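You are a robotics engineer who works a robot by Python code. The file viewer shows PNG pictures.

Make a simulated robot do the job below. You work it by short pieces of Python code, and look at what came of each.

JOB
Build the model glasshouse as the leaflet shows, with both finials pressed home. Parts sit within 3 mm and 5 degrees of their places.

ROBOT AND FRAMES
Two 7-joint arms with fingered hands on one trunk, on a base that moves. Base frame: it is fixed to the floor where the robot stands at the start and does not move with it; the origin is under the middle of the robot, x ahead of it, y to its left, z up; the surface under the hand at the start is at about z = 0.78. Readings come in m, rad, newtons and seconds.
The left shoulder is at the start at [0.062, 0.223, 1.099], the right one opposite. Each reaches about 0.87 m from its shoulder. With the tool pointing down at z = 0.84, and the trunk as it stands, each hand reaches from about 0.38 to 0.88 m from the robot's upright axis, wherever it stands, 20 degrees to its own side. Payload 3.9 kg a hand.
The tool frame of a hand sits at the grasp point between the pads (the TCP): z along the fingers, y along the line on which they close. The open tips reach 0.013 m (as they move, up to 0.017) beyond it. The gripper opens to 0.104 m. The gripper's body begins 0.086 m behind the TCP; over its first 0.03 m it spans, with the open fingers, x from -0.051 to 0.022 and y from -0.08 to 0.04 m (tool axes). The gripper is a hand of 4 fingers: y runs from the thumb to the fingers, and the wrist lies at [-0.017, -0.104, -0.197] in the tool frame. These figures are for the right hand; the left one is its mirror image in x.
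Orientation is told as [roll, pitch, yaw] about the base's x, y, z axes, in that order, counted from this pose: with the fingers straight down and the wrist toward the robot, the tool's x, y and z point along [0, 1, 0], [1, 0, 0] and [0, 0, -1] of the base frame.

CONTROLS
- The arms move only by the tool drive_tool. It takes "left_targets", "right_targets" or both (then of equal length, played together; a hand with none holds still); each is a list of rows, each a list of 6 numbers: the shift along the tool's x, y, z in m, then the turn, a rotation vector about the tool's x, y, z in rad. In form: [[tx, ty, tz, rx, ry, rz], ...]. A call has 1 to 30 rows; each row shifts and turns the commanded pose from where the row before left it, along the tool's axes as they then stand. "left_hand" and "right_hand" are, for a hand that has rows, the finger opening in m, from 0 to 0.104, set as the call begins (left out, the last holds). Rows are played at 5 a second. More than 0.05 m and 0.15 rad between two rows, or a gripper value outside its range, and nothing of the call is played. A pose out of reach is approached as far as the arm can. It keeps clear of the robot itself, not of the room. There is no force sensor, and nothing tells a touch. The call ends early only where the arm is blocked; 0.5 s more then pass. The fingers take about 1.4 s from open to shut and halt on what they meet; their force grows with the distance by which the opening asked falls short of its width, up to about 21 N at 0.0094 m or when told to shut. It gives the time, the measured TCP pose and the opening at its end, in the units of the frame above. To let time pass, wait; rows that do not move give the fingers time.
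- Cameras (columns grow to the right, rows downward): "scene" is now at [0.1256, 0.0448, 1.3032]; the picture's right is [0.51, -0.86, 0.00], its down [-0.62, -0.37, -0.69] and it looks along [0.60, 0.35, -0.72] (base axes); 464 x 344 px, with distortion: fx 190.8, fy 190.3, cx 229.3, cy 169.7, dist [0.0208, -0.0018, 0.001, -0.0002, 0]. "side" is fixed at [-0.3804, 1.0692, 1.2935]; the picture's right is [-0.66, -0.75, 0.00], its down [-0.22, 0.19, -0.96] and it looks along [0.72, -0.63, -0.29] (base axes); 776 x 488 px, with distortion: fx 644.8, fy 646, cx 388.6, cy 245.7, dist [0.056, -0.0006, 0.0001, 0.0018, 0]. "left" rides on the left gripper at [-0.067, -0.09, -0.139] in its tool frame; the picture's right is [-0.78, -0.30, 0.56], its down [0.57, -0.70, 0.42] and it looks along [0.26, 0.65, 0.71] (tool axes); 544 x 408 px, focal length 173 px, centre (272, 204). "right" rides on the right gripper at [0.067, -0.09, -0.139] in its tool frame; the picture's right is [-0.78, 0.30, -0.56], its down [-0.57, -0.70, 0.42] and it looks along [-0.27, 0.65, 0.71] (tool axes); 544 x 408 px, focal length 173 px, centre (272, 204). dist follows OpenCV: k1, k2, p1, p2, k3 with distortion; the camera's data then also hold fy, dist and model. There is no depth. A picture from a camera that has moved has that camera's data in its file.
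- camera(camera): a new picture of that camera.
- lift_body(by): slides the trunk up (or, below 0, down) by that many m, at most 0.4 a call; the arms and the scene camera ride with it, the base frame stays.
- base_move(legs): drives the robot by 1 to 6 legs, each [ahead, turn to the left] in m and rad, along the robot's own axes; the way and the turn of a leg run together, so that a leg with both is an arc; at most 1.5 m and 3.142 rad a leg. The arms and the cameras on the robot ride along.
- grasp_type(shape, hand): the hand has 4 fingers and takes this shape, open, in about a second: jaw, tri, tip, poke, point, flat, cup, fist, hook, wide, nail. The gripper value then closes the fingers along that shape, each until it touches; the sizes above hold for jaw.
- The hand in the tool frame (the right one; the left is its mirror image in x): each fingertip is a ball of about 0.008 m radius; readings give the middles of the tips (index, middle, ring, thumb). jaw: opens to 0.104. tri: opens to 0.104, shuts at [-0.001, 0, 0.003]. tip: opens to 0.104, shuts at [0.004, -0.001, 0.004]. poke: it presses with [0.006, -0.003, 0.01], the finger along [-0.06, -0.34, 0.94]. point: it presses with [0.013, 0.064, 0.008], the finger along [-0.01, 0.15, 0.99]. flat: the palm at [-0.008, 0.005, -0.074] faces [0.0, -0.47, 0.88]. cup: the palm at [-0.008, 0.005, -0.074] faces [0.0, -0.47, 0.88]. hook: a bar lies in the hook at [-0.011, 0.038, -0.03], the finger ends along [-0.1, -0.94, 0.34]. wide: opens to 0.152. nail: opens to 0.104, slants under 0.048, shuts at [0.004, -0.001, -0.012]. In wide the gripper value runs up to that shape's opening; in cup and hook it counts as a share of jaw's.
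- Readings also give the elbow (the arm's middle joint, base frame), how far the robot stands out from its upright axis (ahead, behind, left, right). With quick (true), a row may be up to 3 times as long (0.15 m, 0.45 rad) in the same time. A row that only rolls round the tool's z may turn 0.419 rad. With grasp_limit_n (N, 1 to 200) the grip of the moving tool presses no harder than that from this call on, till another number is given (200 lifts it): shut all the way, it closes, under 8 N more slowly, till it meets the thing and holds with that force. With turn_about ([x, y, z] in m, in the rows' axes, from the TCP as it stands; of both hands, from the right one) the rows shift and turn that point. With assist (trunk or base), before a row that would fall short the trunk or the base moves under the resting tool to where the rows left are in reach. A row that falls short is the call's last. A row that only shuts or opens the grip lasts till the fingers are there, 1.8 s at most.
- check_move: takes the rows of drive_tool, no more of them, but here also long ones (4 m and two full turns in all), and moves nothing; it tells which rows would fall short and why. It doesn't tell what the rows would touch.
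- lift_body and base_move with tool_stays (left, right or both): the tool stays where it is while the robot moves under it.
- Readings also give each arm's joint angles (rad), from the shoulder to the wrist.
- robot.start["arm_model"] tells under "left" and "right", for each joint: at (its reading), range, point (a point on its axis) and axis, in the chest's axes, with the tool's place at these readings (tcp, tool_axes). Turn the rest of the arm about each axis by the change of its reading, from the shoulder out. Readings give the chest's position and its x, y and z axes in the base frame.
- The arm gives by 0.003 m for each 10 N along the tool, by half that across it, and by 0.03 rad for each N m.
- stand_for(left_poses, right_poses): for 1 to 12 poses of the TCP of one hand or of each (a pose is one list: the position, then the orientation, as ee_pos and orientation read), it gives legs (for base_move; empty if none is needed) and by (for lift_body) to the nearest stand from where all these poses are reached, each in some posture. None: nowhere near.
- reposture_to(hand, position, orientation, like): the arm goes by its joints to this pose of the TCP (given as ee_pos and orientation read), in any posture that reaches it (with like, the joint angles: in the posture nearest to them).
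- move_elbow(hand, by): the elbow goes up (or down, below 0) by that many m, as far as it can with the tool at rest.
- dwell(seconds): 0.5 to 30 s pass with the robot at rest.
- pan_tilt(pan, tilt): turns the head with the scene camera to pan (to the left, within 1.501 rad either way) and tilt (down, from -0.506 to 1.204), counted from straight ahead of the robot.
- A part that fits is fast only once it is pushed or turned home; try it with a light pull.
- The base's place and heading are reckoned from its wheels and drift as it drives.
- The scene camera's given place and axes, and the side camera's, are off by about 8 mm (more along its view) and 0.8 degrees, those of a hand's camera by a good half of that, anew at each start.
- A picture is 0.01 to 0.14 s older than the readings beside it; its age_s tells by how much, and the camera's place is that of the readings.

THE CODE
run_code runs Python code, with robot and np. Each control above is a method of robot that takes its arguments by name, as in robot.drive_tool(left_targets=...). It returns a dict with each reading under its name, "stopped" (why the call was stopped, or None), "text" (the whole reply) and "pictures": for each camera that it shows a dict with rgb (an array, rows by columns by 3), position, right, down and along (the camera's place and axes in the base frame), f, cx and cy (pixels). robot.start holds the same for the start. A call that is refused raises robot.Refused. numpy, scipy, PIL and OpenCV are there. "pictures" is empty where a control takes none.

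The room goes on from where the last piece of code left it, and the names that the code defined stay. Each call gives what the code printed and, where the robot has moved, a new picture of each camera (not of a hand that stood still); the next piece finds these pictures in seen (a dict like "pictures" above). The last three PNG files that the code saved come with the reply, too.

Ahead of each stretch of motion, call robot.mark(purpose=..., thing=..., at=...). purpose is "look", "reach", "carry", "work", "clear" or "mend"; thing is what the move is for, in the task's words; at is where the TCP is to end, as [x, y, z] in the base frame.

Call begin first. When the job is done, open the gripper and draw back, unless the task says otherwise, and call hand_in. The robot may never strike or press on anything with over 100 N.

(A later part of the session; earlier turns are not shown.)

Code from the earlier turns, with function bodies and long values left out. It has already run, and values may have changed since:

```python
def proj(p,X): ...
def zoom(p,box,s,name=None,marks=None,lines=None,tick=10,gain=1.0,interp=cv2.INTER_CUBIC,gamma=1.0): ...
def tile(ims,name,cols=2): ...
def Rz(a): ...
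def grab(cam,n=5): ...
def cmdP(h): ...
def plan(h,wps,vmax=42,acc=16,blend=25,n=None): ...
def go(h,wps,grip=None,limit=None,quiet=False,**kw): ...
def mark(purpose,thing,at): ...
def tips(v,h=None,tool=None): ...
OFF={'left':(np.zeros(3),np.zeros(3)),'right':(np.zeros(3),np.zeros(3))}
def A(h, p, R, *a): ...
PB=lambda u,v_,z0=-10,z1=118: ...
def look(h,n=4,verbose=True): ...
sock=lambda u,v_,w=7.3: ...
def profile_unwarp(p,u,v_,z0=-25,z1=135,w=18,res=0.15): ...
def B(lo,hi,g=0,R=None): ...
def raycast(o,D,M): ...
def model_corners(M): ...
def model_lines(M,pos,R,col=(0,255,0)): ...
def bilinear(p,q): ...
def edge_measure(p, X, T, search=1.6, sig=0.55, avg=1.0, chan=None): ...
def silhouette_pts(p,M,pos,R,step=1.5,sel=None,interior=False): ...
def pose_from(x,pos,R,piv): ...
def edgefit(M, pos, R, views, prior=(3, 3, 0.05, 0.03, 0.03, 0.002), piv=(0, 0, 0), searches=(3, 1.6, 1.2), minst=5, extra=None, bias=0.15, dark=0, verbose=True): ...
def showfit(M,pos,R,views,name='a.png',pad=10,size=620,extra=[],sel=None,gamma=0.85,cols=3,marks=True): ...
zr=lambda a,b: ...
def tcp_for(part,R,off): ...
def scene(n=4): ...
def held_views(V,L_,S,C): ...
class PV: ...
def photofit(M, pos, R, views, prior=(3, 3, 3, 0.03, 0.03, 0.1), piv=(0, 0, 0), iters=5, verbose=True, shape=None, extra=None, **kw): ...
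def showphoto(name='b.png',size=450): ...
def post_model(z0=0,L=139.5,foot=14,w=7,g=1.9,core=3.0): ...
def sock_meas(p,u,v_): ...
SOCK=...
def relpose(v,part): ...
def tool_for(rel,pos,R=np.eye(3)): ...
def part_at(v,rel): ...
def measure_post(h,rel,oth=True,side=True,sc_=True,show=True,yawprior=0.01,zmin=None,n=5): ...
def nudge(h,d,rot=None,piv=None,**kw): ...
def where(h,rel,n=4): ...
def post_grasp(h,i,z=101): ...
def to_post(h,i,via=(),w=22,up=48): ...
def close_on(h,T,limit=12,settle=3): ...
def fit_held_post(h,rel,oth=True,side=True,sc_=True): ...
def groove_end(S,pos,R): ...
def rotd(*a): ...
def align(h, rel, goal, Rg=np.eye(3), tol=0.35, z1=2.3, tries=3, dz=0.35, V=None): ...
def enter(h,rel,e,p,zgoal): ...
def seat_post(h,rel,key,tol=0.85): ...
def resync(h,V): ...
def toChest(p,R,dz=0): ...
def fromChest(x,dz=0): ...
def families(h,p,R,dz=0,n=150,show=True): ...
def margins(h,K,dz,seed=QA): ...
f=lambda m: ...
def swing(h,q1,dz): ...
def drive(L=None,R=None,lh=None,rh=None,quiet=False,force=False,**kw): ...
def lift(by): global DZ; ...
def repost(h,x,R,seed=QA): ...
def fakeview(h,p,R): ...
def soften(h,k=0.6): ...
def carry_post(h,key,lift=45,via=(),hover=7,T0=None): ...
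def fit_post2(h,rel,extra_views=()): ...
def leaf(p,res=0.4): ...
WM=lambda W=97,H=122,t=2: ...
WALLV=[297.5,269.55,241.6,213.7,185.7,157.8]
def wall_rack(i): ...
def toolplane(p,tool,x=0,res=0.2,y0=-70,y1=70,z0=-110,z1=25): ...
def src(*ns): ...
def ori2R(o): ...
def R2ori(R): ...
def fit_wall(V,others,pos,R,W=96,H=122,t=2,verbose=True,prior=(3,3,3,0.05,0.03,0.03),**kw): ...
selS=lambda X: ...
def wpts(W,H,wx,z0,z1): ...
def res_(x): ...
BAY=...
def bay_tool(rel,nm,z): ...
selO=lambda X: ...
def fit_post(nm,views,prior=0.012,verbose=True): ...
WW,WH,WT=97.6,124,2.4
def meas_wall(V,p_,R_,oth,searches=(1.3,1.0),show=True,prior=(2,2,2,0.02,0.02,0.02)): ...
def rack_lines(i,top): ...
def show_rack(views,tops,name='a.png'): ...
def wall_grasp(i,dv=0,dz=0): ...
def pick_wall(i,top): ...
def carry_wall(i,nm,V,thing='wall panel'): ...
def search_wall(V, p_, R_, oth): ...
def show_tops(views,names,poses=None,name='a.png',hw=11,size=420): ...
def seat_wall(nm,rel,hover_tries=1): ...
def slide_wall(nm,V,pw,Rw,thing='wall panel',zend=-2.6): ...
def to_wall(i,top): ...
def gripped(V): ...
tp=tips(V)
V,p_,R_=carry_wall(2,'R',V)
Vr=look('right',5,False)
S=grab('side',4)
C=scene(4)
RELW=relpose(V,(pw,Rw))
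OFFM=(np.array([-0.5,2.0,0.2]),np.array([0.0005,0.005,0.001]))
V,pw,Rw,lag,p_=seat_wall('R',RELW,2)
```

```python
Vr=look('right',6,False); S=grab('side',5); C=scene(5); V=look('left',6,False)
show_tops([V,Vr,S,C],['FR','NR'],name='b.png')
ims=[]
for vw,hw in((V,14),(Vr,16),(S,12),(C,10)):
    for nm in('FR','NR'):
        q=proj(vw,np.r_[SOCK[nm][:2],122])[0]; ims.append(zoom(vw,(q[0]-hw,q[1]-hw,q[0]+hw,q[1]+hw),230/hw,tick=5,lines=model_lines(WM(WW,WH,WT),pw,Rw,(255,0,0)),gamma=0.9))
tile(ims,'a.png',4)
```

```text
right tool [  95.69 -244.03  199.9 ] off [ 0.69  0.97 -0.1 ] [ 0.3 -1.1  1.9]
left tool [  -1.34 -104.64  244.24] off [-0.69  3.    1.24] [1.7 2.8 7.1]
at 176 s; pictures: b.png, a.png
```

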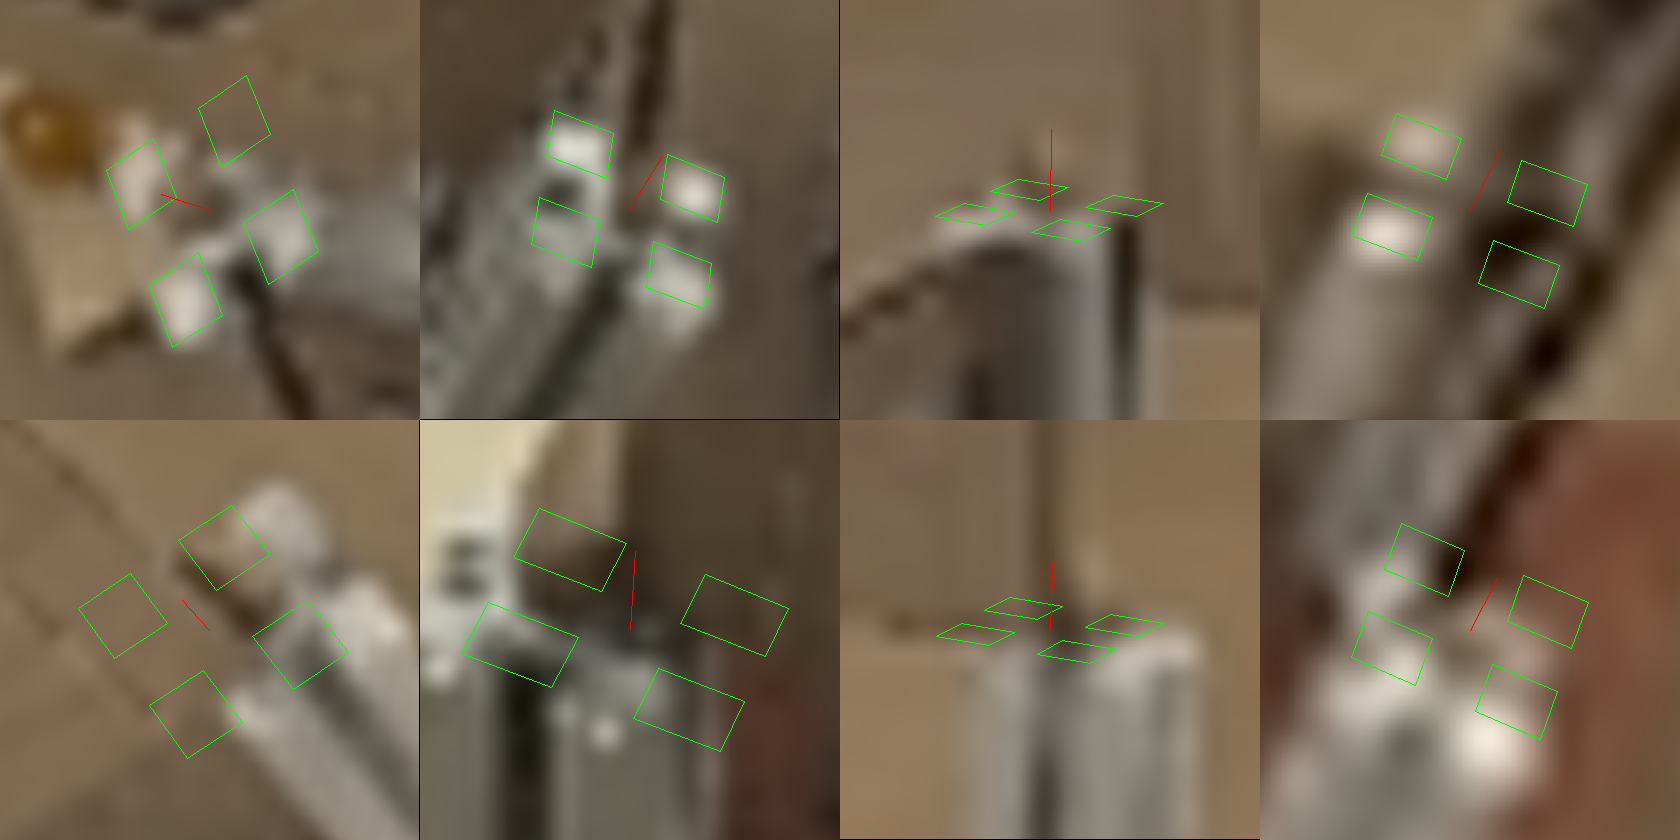

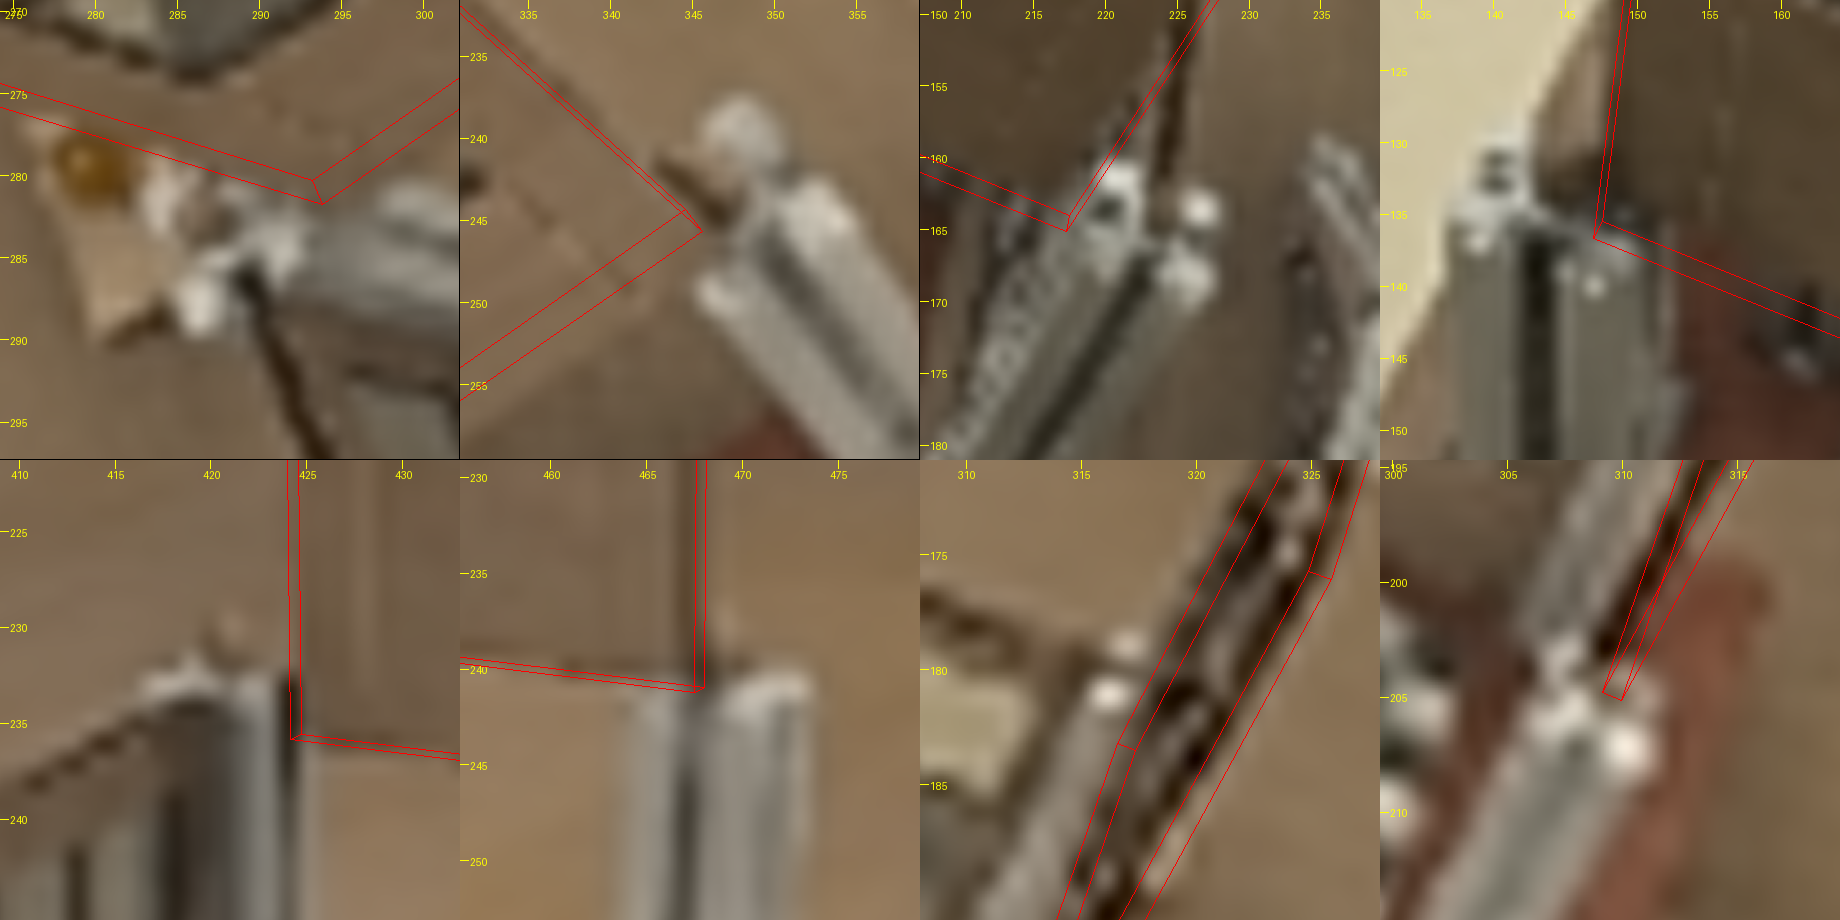

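```python
pw,Rw=meas_wall(V,pw,Rw,[Vr,S,C],show=False)
RELW=relpose(V,(pw,Rw))
def corners(p,R): return p+R@[WW/2,0,0],p+R@[-WW/2,0,0]
print(corners(pw,Rw))
def pose_by_corner(c,R,s=1): return np.array(c,float)-R@[s*WW/2,0,0],R
OFF['left']=(np.array([-0.3,3.05,0.3]),np.array([0.0018,0.004,0.0065]))
Rt_=rotd(0,2.3,0)
T1=tool_for(RELW,*pose_by_corner([44.6,-104.6,121.6],Rt_)); T2=tool_for(RELW,*pose_by_corner([49.3,-104.6,121.4],Rt_))
mark('mend','wall panel',T2[0])
go('left',[A('left',*T1),A('left',*T2)],vmax=2.5,acc=3,blend=1,quiet=True)
V,p_,R_=where('left',RELW); Vr=look('right',5,False); S=grab('side',4); C=scene(4)
pw,Rw=meas_wall(V,p_,R_,[Vr,S,C],searches=(2,1.3,1.0)); print(corners(pw,Rw))
show_tops([V,Vr,S,C],['FR','NR'],name='b.png')
```

```text
fit [  -5.14 -104.43  119.82] rot deg [0.56 2.58 0.02] sd [0.05 0.07 0.06] [0.08 0.05 0.1 ] [('left', 84, 0.33, 0.03), ('right', 160, 0.21, 0.14), ('side', 104, 0.11, -0.03), ('scene', 52, 0.38, -0.01)]
(array([  43.6143, -104.4023,  117.6184]), array([ -53.8866, -104.4516,  122.0168]))
left tool [   3.74 -103.72  247.35] off [-0.27  2.91 -0.15] [5.9 7.5 6.6]
  part [   0.13 -104.23  122.92] [0.23 2.5  0.01]
right tool [  95.85 -244.2   199.77] off [ 0.85  0.8  -0.23] [ 0.6 -0.8  1.9]
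fit [   2.72 -102.54  123.83] rot deg [0.64 0.87 0.33] sd [0.05 0.06 0.04] [0.06 0.04 0.08] [('left', 114, 0.16, 0.03), ('right', 179, 0.15, -0.28), ('side', 106, 0.16, 0.01), ('scene', 54, 0.13, -0.0)]
(array([  51.5154, -102.2518,  123.0843]), array([ -46.0716, -102.8187,  124.5697]))
at 177 s; pictures: scene, left, side, a.png, b.png
```

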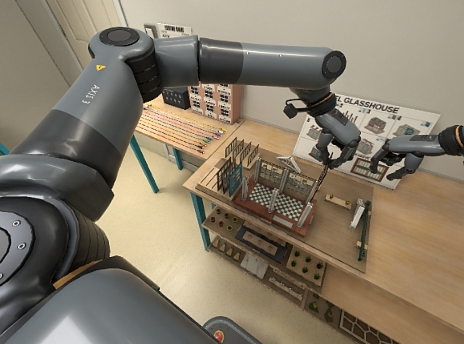

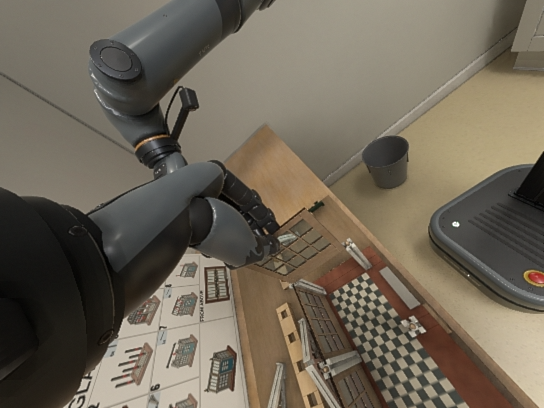

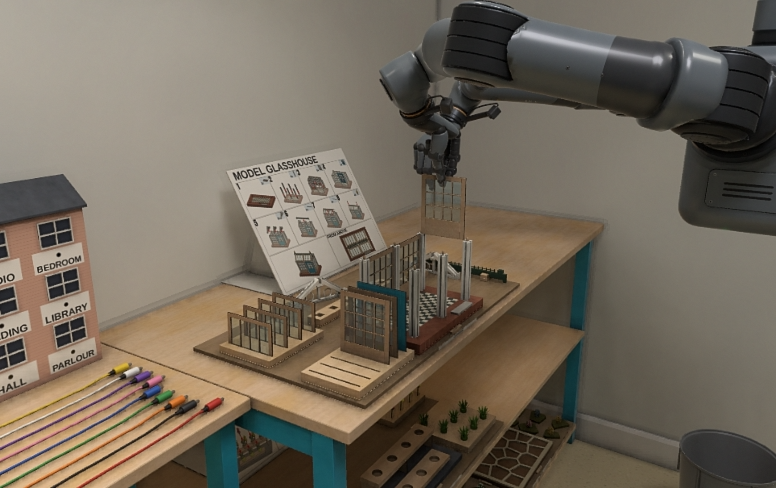

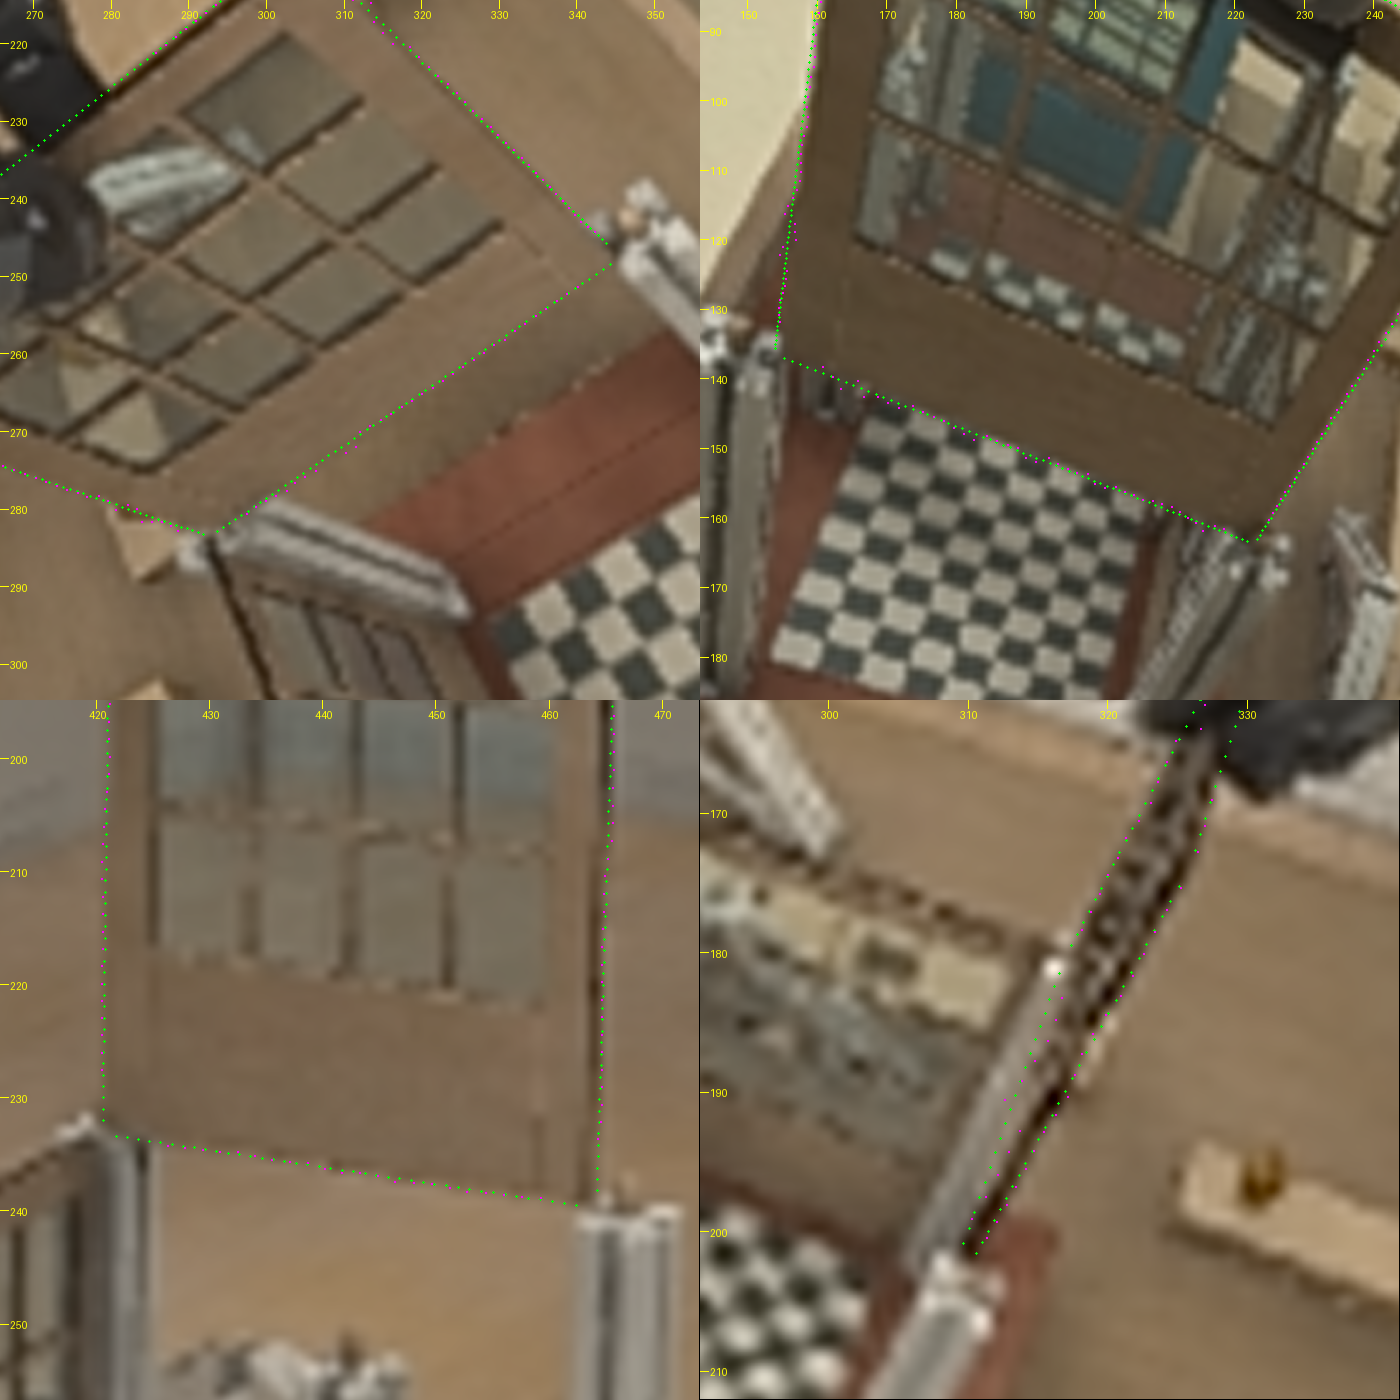

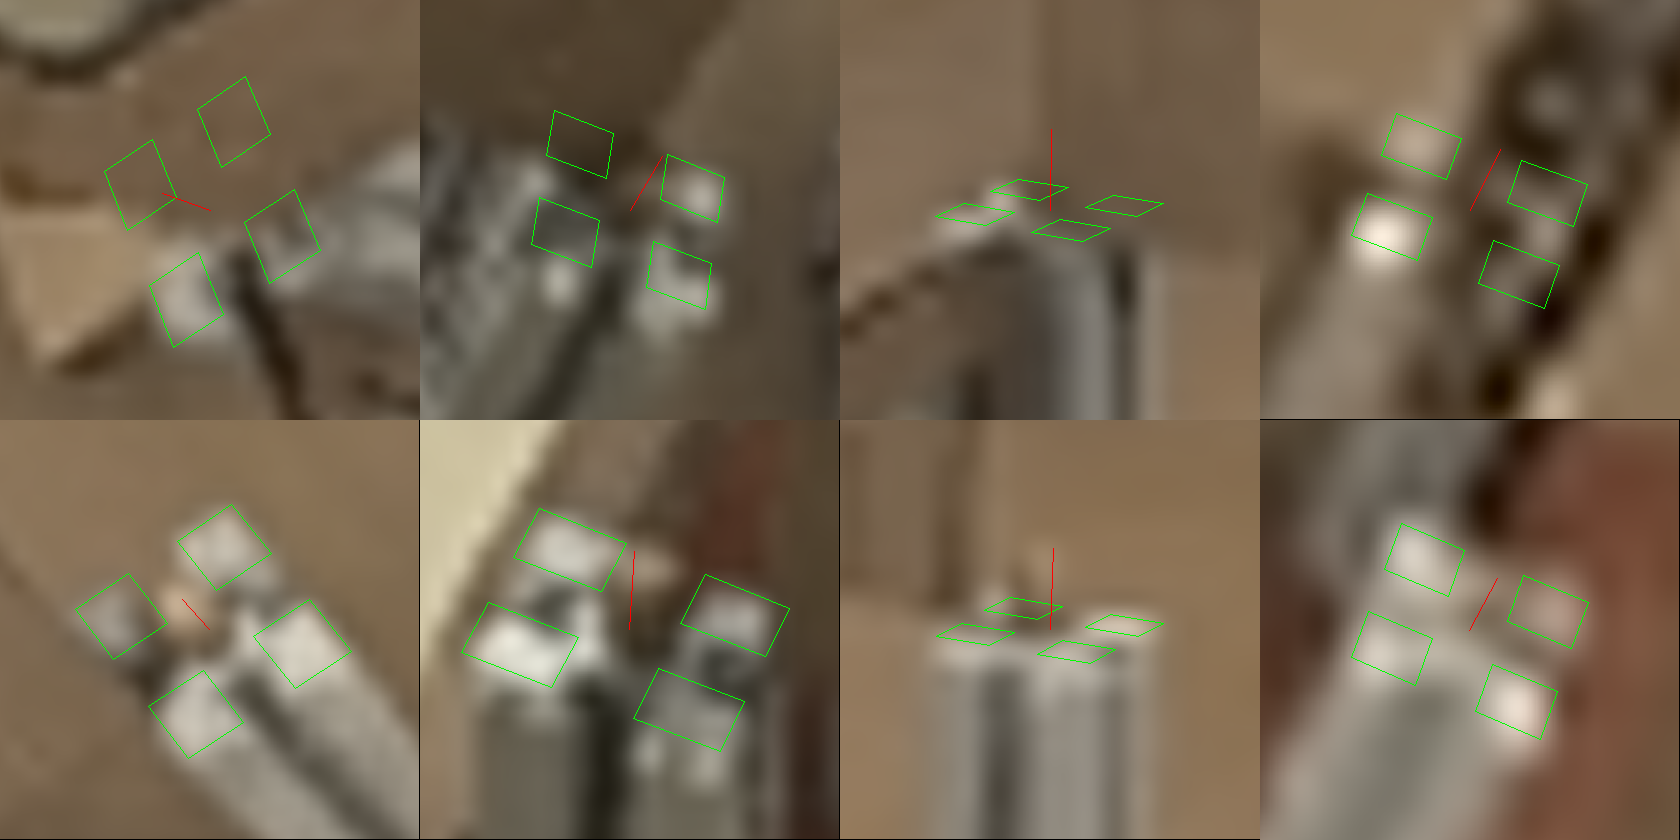

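```python
RELW=relpose(V,(pw,Rw)); print(RELW[0])
def bay_pose(nm,s,z,tilt):
    # low corner (panel +x side) at s along the bay from its centre, height z
    (u_,v_),yw=BAY[nm]; Rb=Rz(np.radians(yw)); R=Rb@rotd(0,tilt,0)
    return pose_by_corner(np.array([u_,v_,z])+Rb@[s,0,0],R)
soften_to=lambda k,o:OFF.__setitem__('left',tuple(k*a+(1-k)*b for a,b in zip(OFF['left'],o)))
OFF['left']=(np.array([-0.3,3.0,0.1]),np.array([0.003,0.005,0.0065]))
pc,Rc=cmdP('left')
go('left',[(pc+[0,0,2.5],Rc),A('left',*tool_for(RELW,*bay_pose('R',48.0,125.8,2.0)))],vmax=3,acc=3,blend=1,quiet=True)
V,p_,R_=where('left',RELW); Vr=look('right',5,False); S=grab('side',4); C=scene(4)
pw,Rw=meas_wall(V,p_,R_,[Vr,S,C],searches=(2,1.3,1.0)); print(corners(pw,Rw))
```

```text
[ -1.1884 -11.1419 123.0211]
left tool [   3.55 -105.31  251.06] off [0.63 2.14 0.18] [ 4.1 -0.7  2.3]
  part [   0.8  -105.34  127.56] [ 0.07  1.68 -0.24]
right tool [  95.82 -244.06  199.25] off [ 0.82  0.94 -0.75] [ 0.5 -0.3  2.1]
fit [   0.92 -105.49  127.42] rot deg [ 0.01  1.6  -0.08] sd [0.04 0.06 0.04] [0.06 0.04 0.08] [('left', 122, 0.17, -0.0), ('right', 197, 0.16, -0.25), ('side', 116, 0.21, 0.09), ('scene', 57, 0.11, -0.05)]
(array([  49.703 , -105.5654,  126.0549]), array([ -47.8587, -105.4212,  128.7867]))
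at 178 s; pictures: scene, left, side, a.png
```

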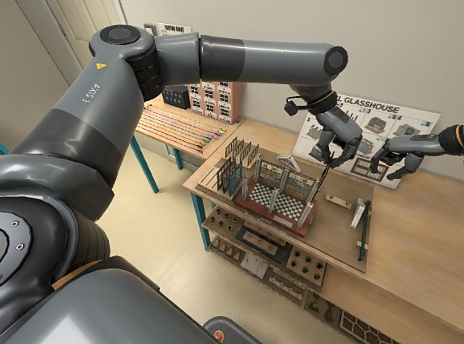

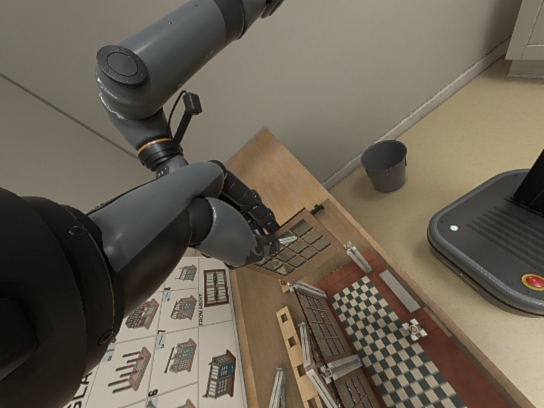

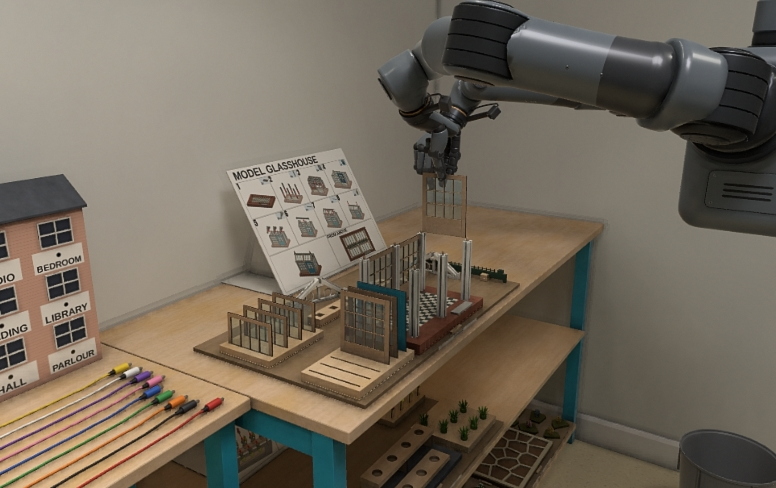

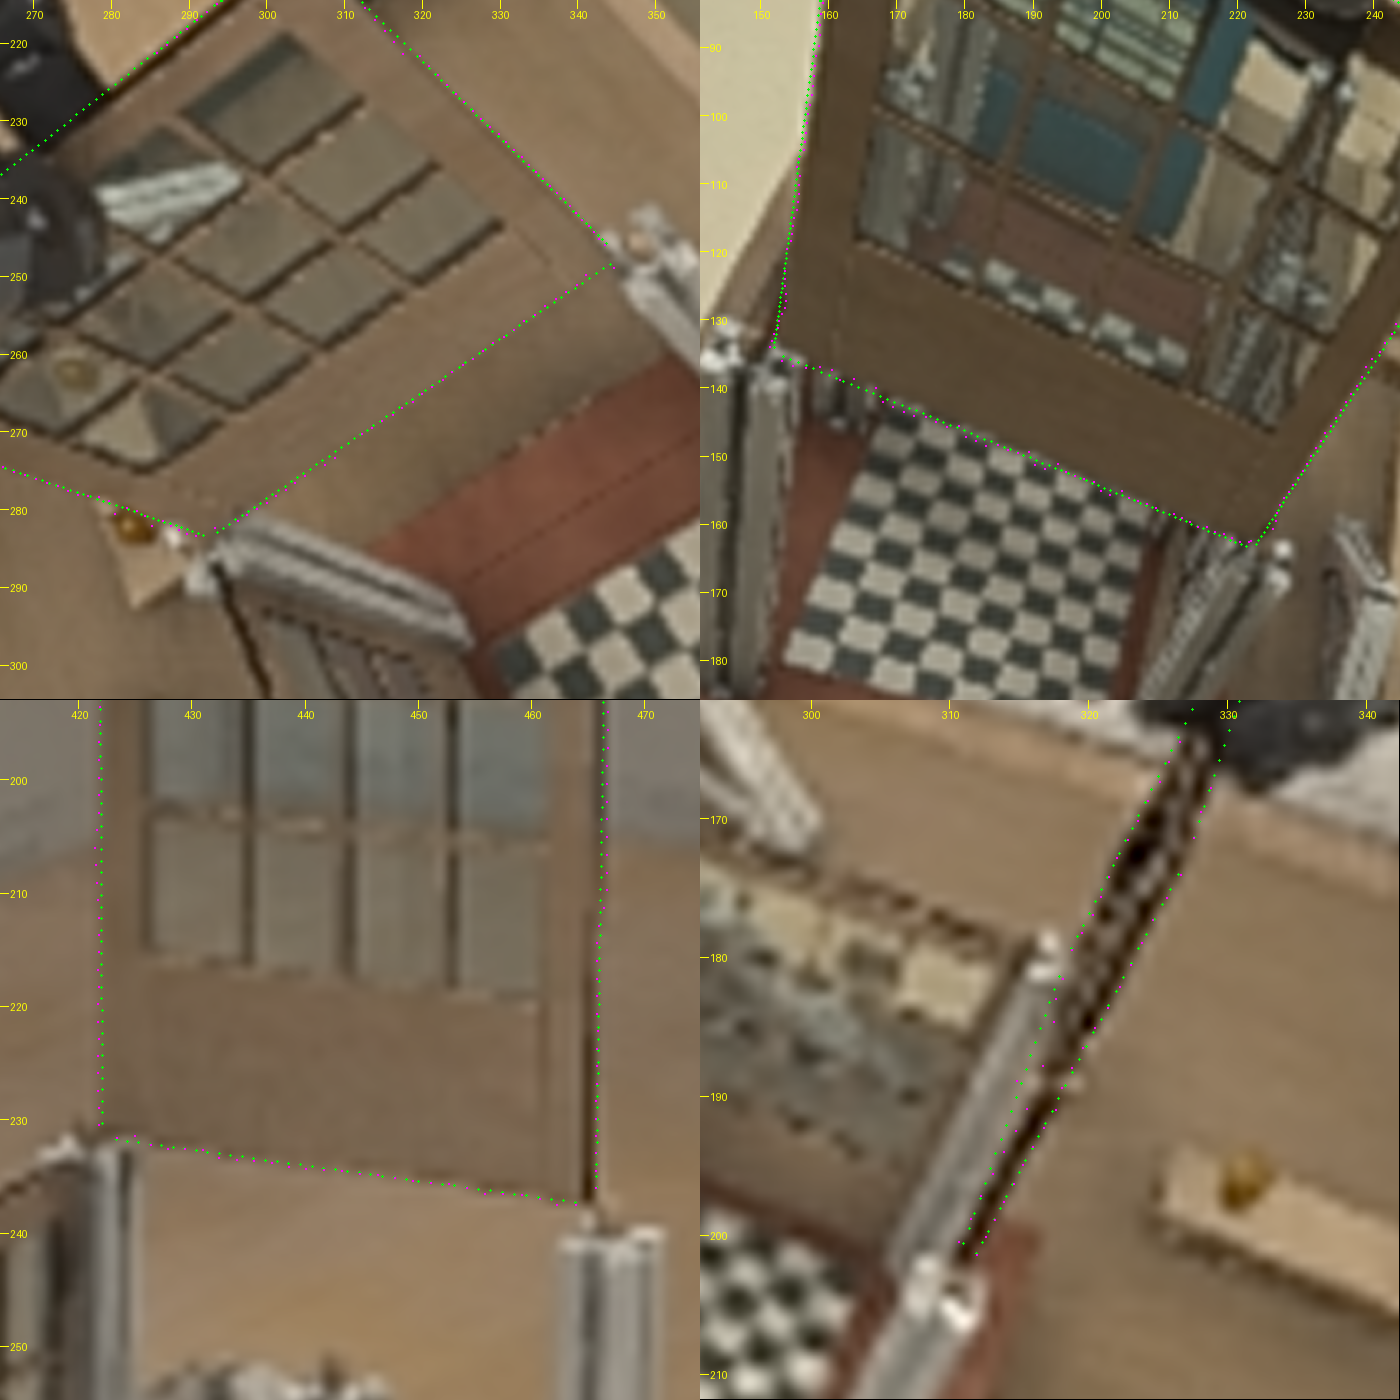

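```python
RELW=relpose(V,(pw,Rw))
OFFM=(np.array([-0.05,2.75,0.15]),np.array([0.003,0.004,0.0045])); OFF['left']=OFFM
go('left',[A('left',*tool_for(RELW,*bay_pose('R',48.0,125.0,2.0))),A('left',*tool_for(RELW,*bay_pose('R',48.0,120.6,2.0)))],vmax=2.0,acc=3,blend=0.5,quiet=True)
V,p_,R_=where('left',RELW); Vr=look('right',5,False); S=grab('side',4); C=scene(4)
pw,Rw=meas_wall(V,p_,R_,[Vr,S,C],searches=(2,1.3,1.0)); print(corners(pw,Rw))
show_tops([V,Vr,S,C],['FR','NR'],name='b.png')
```

```text
left tool [   2.64 -105.    245.85] off [-0.06  2.16  0.07] [ 4.7 -1.8  3.8]
  part [  -0.12 -105.    122.21] [ 0.1   1.67 -0.04]
right tool [  95.82 -244.12  199.75] off [ 0.82  0.88 -0.25] [ 0.4 -1.   1.9]
fit [  -0.08 -104.83  122.61] rot deg [ 0.07  1.62 -0.16] sd [0.04 0.06 0.04] [0.05 0.04 0.08] [('left', 113, 0.16, -0.0), ('right', 170, 0.11, -0.43), ('side', 105, 0.17, 0.14), ('scene', 52, 0.14, 0.04)]
(array([  48.6957, -104.9695,  121.2254]), array([ -48.8647, -104.6944,  123.9895]))
at 179 s; pictures: scene, left, side, a.png, b.png
```

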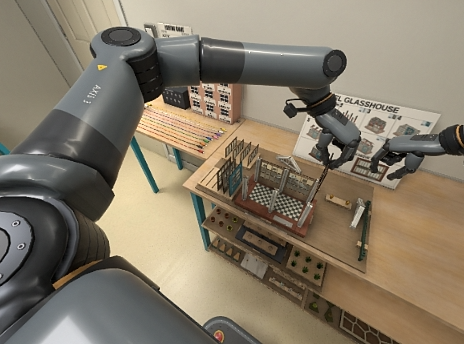

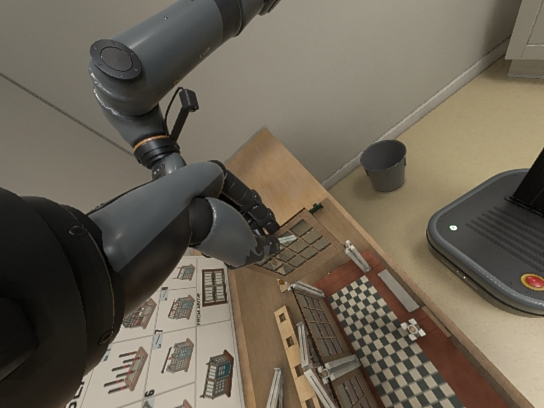

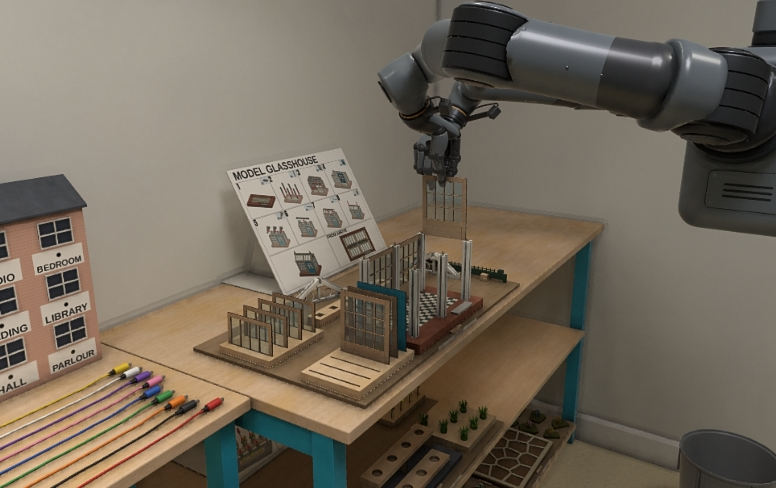

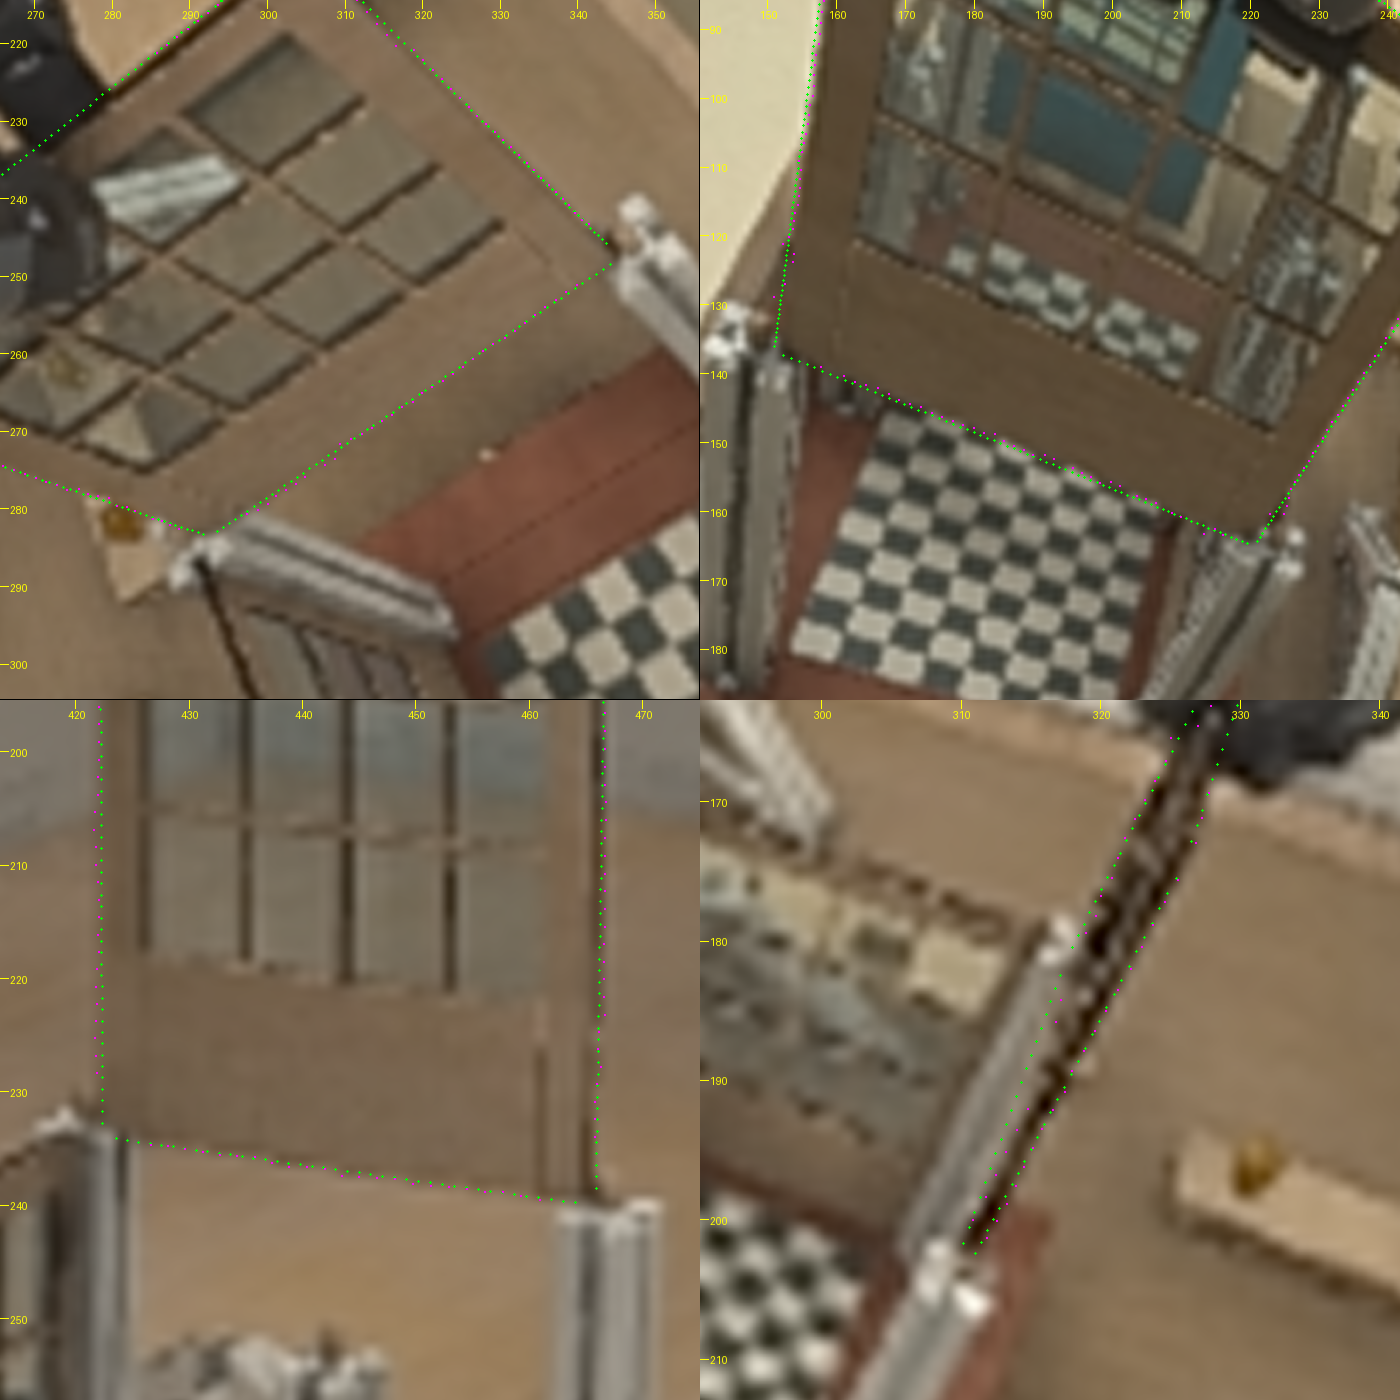

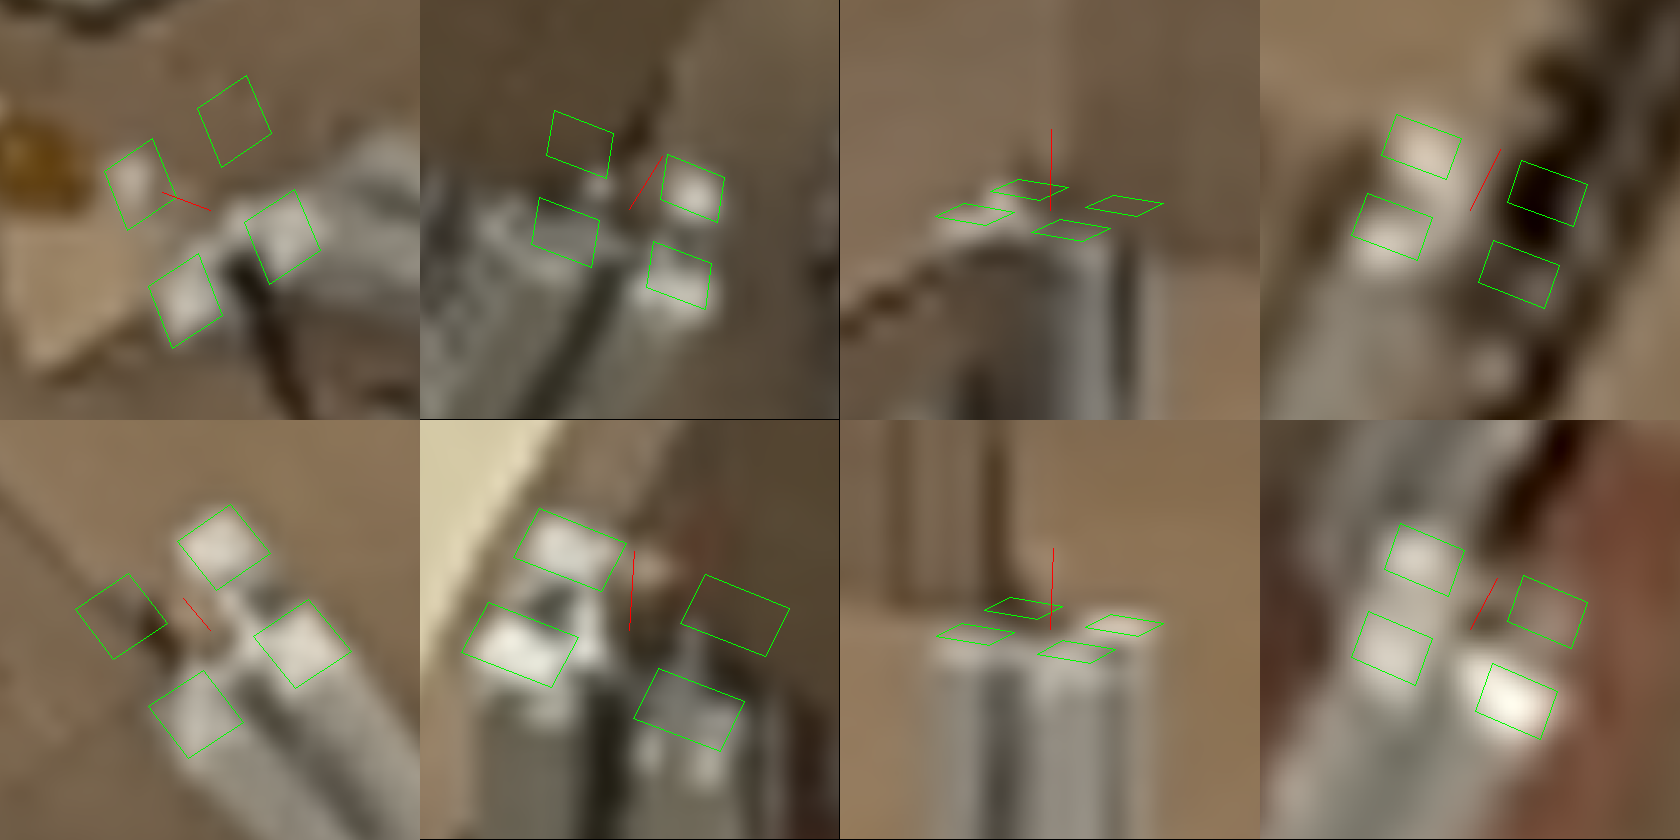

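```python
RELW=relpose(V,(pw,Rw)); soften_to(0.6,OFFM)
go('left',[A('left',*tool_for(RELW,*bay_pose('R',49.9,120.6,1.6))),A('left',*tool_for(RELW,*bay_pose('R',49.7,118.5,0.4))),A('left',*tool_for(RELW,*bay_pose('R',49.0,115.5,0.0)))],vmax=2.0,acc=3,blend=0.5,quiet=True)
V,p_,R_=where('left',RELW); Vr=look('right',5,False); S=grab('side',4); C=scene(4)
pw,Rw=meas_wall(V,p_,R_,[Vr,S,C],searches=(2,1.3,1.0)); print(corners(pw,Rw))
show_tops([V,Vr,S,C],['FR','NR'],name='b.png')
```

```text
left tool [   0.18 -104.51  240.02] off [0.75 2.53 1.35] [-2.7  5.9  0.8]
  part [   0.28 -105.32  116.75] [-0.38  0.31 -0.18]
right tool [  95.76 -244.02  199.77] off [ 0.76  0.98 -0.23] [ 0.6 -0.8  1.7]
fit [   0.08 -105.32  116.35] rot deg [-0.24  0.4  -0.06] sd [0.04 0.06 0.04] [0.05 0.05 0.08] [('left', 112, 0.14, -0.05), ('right', 168, 0.11, -0.34), ('side', 101, 0.12, 0.13), ('scene', 50, 0.22, 0.04)]
(array([  48.8754, -105.3708,  116.0164]), array([ -48.7222, -105.2716,  116.6914]))
at 181 s; pictures: scene, left, side, a.png, b.png
```

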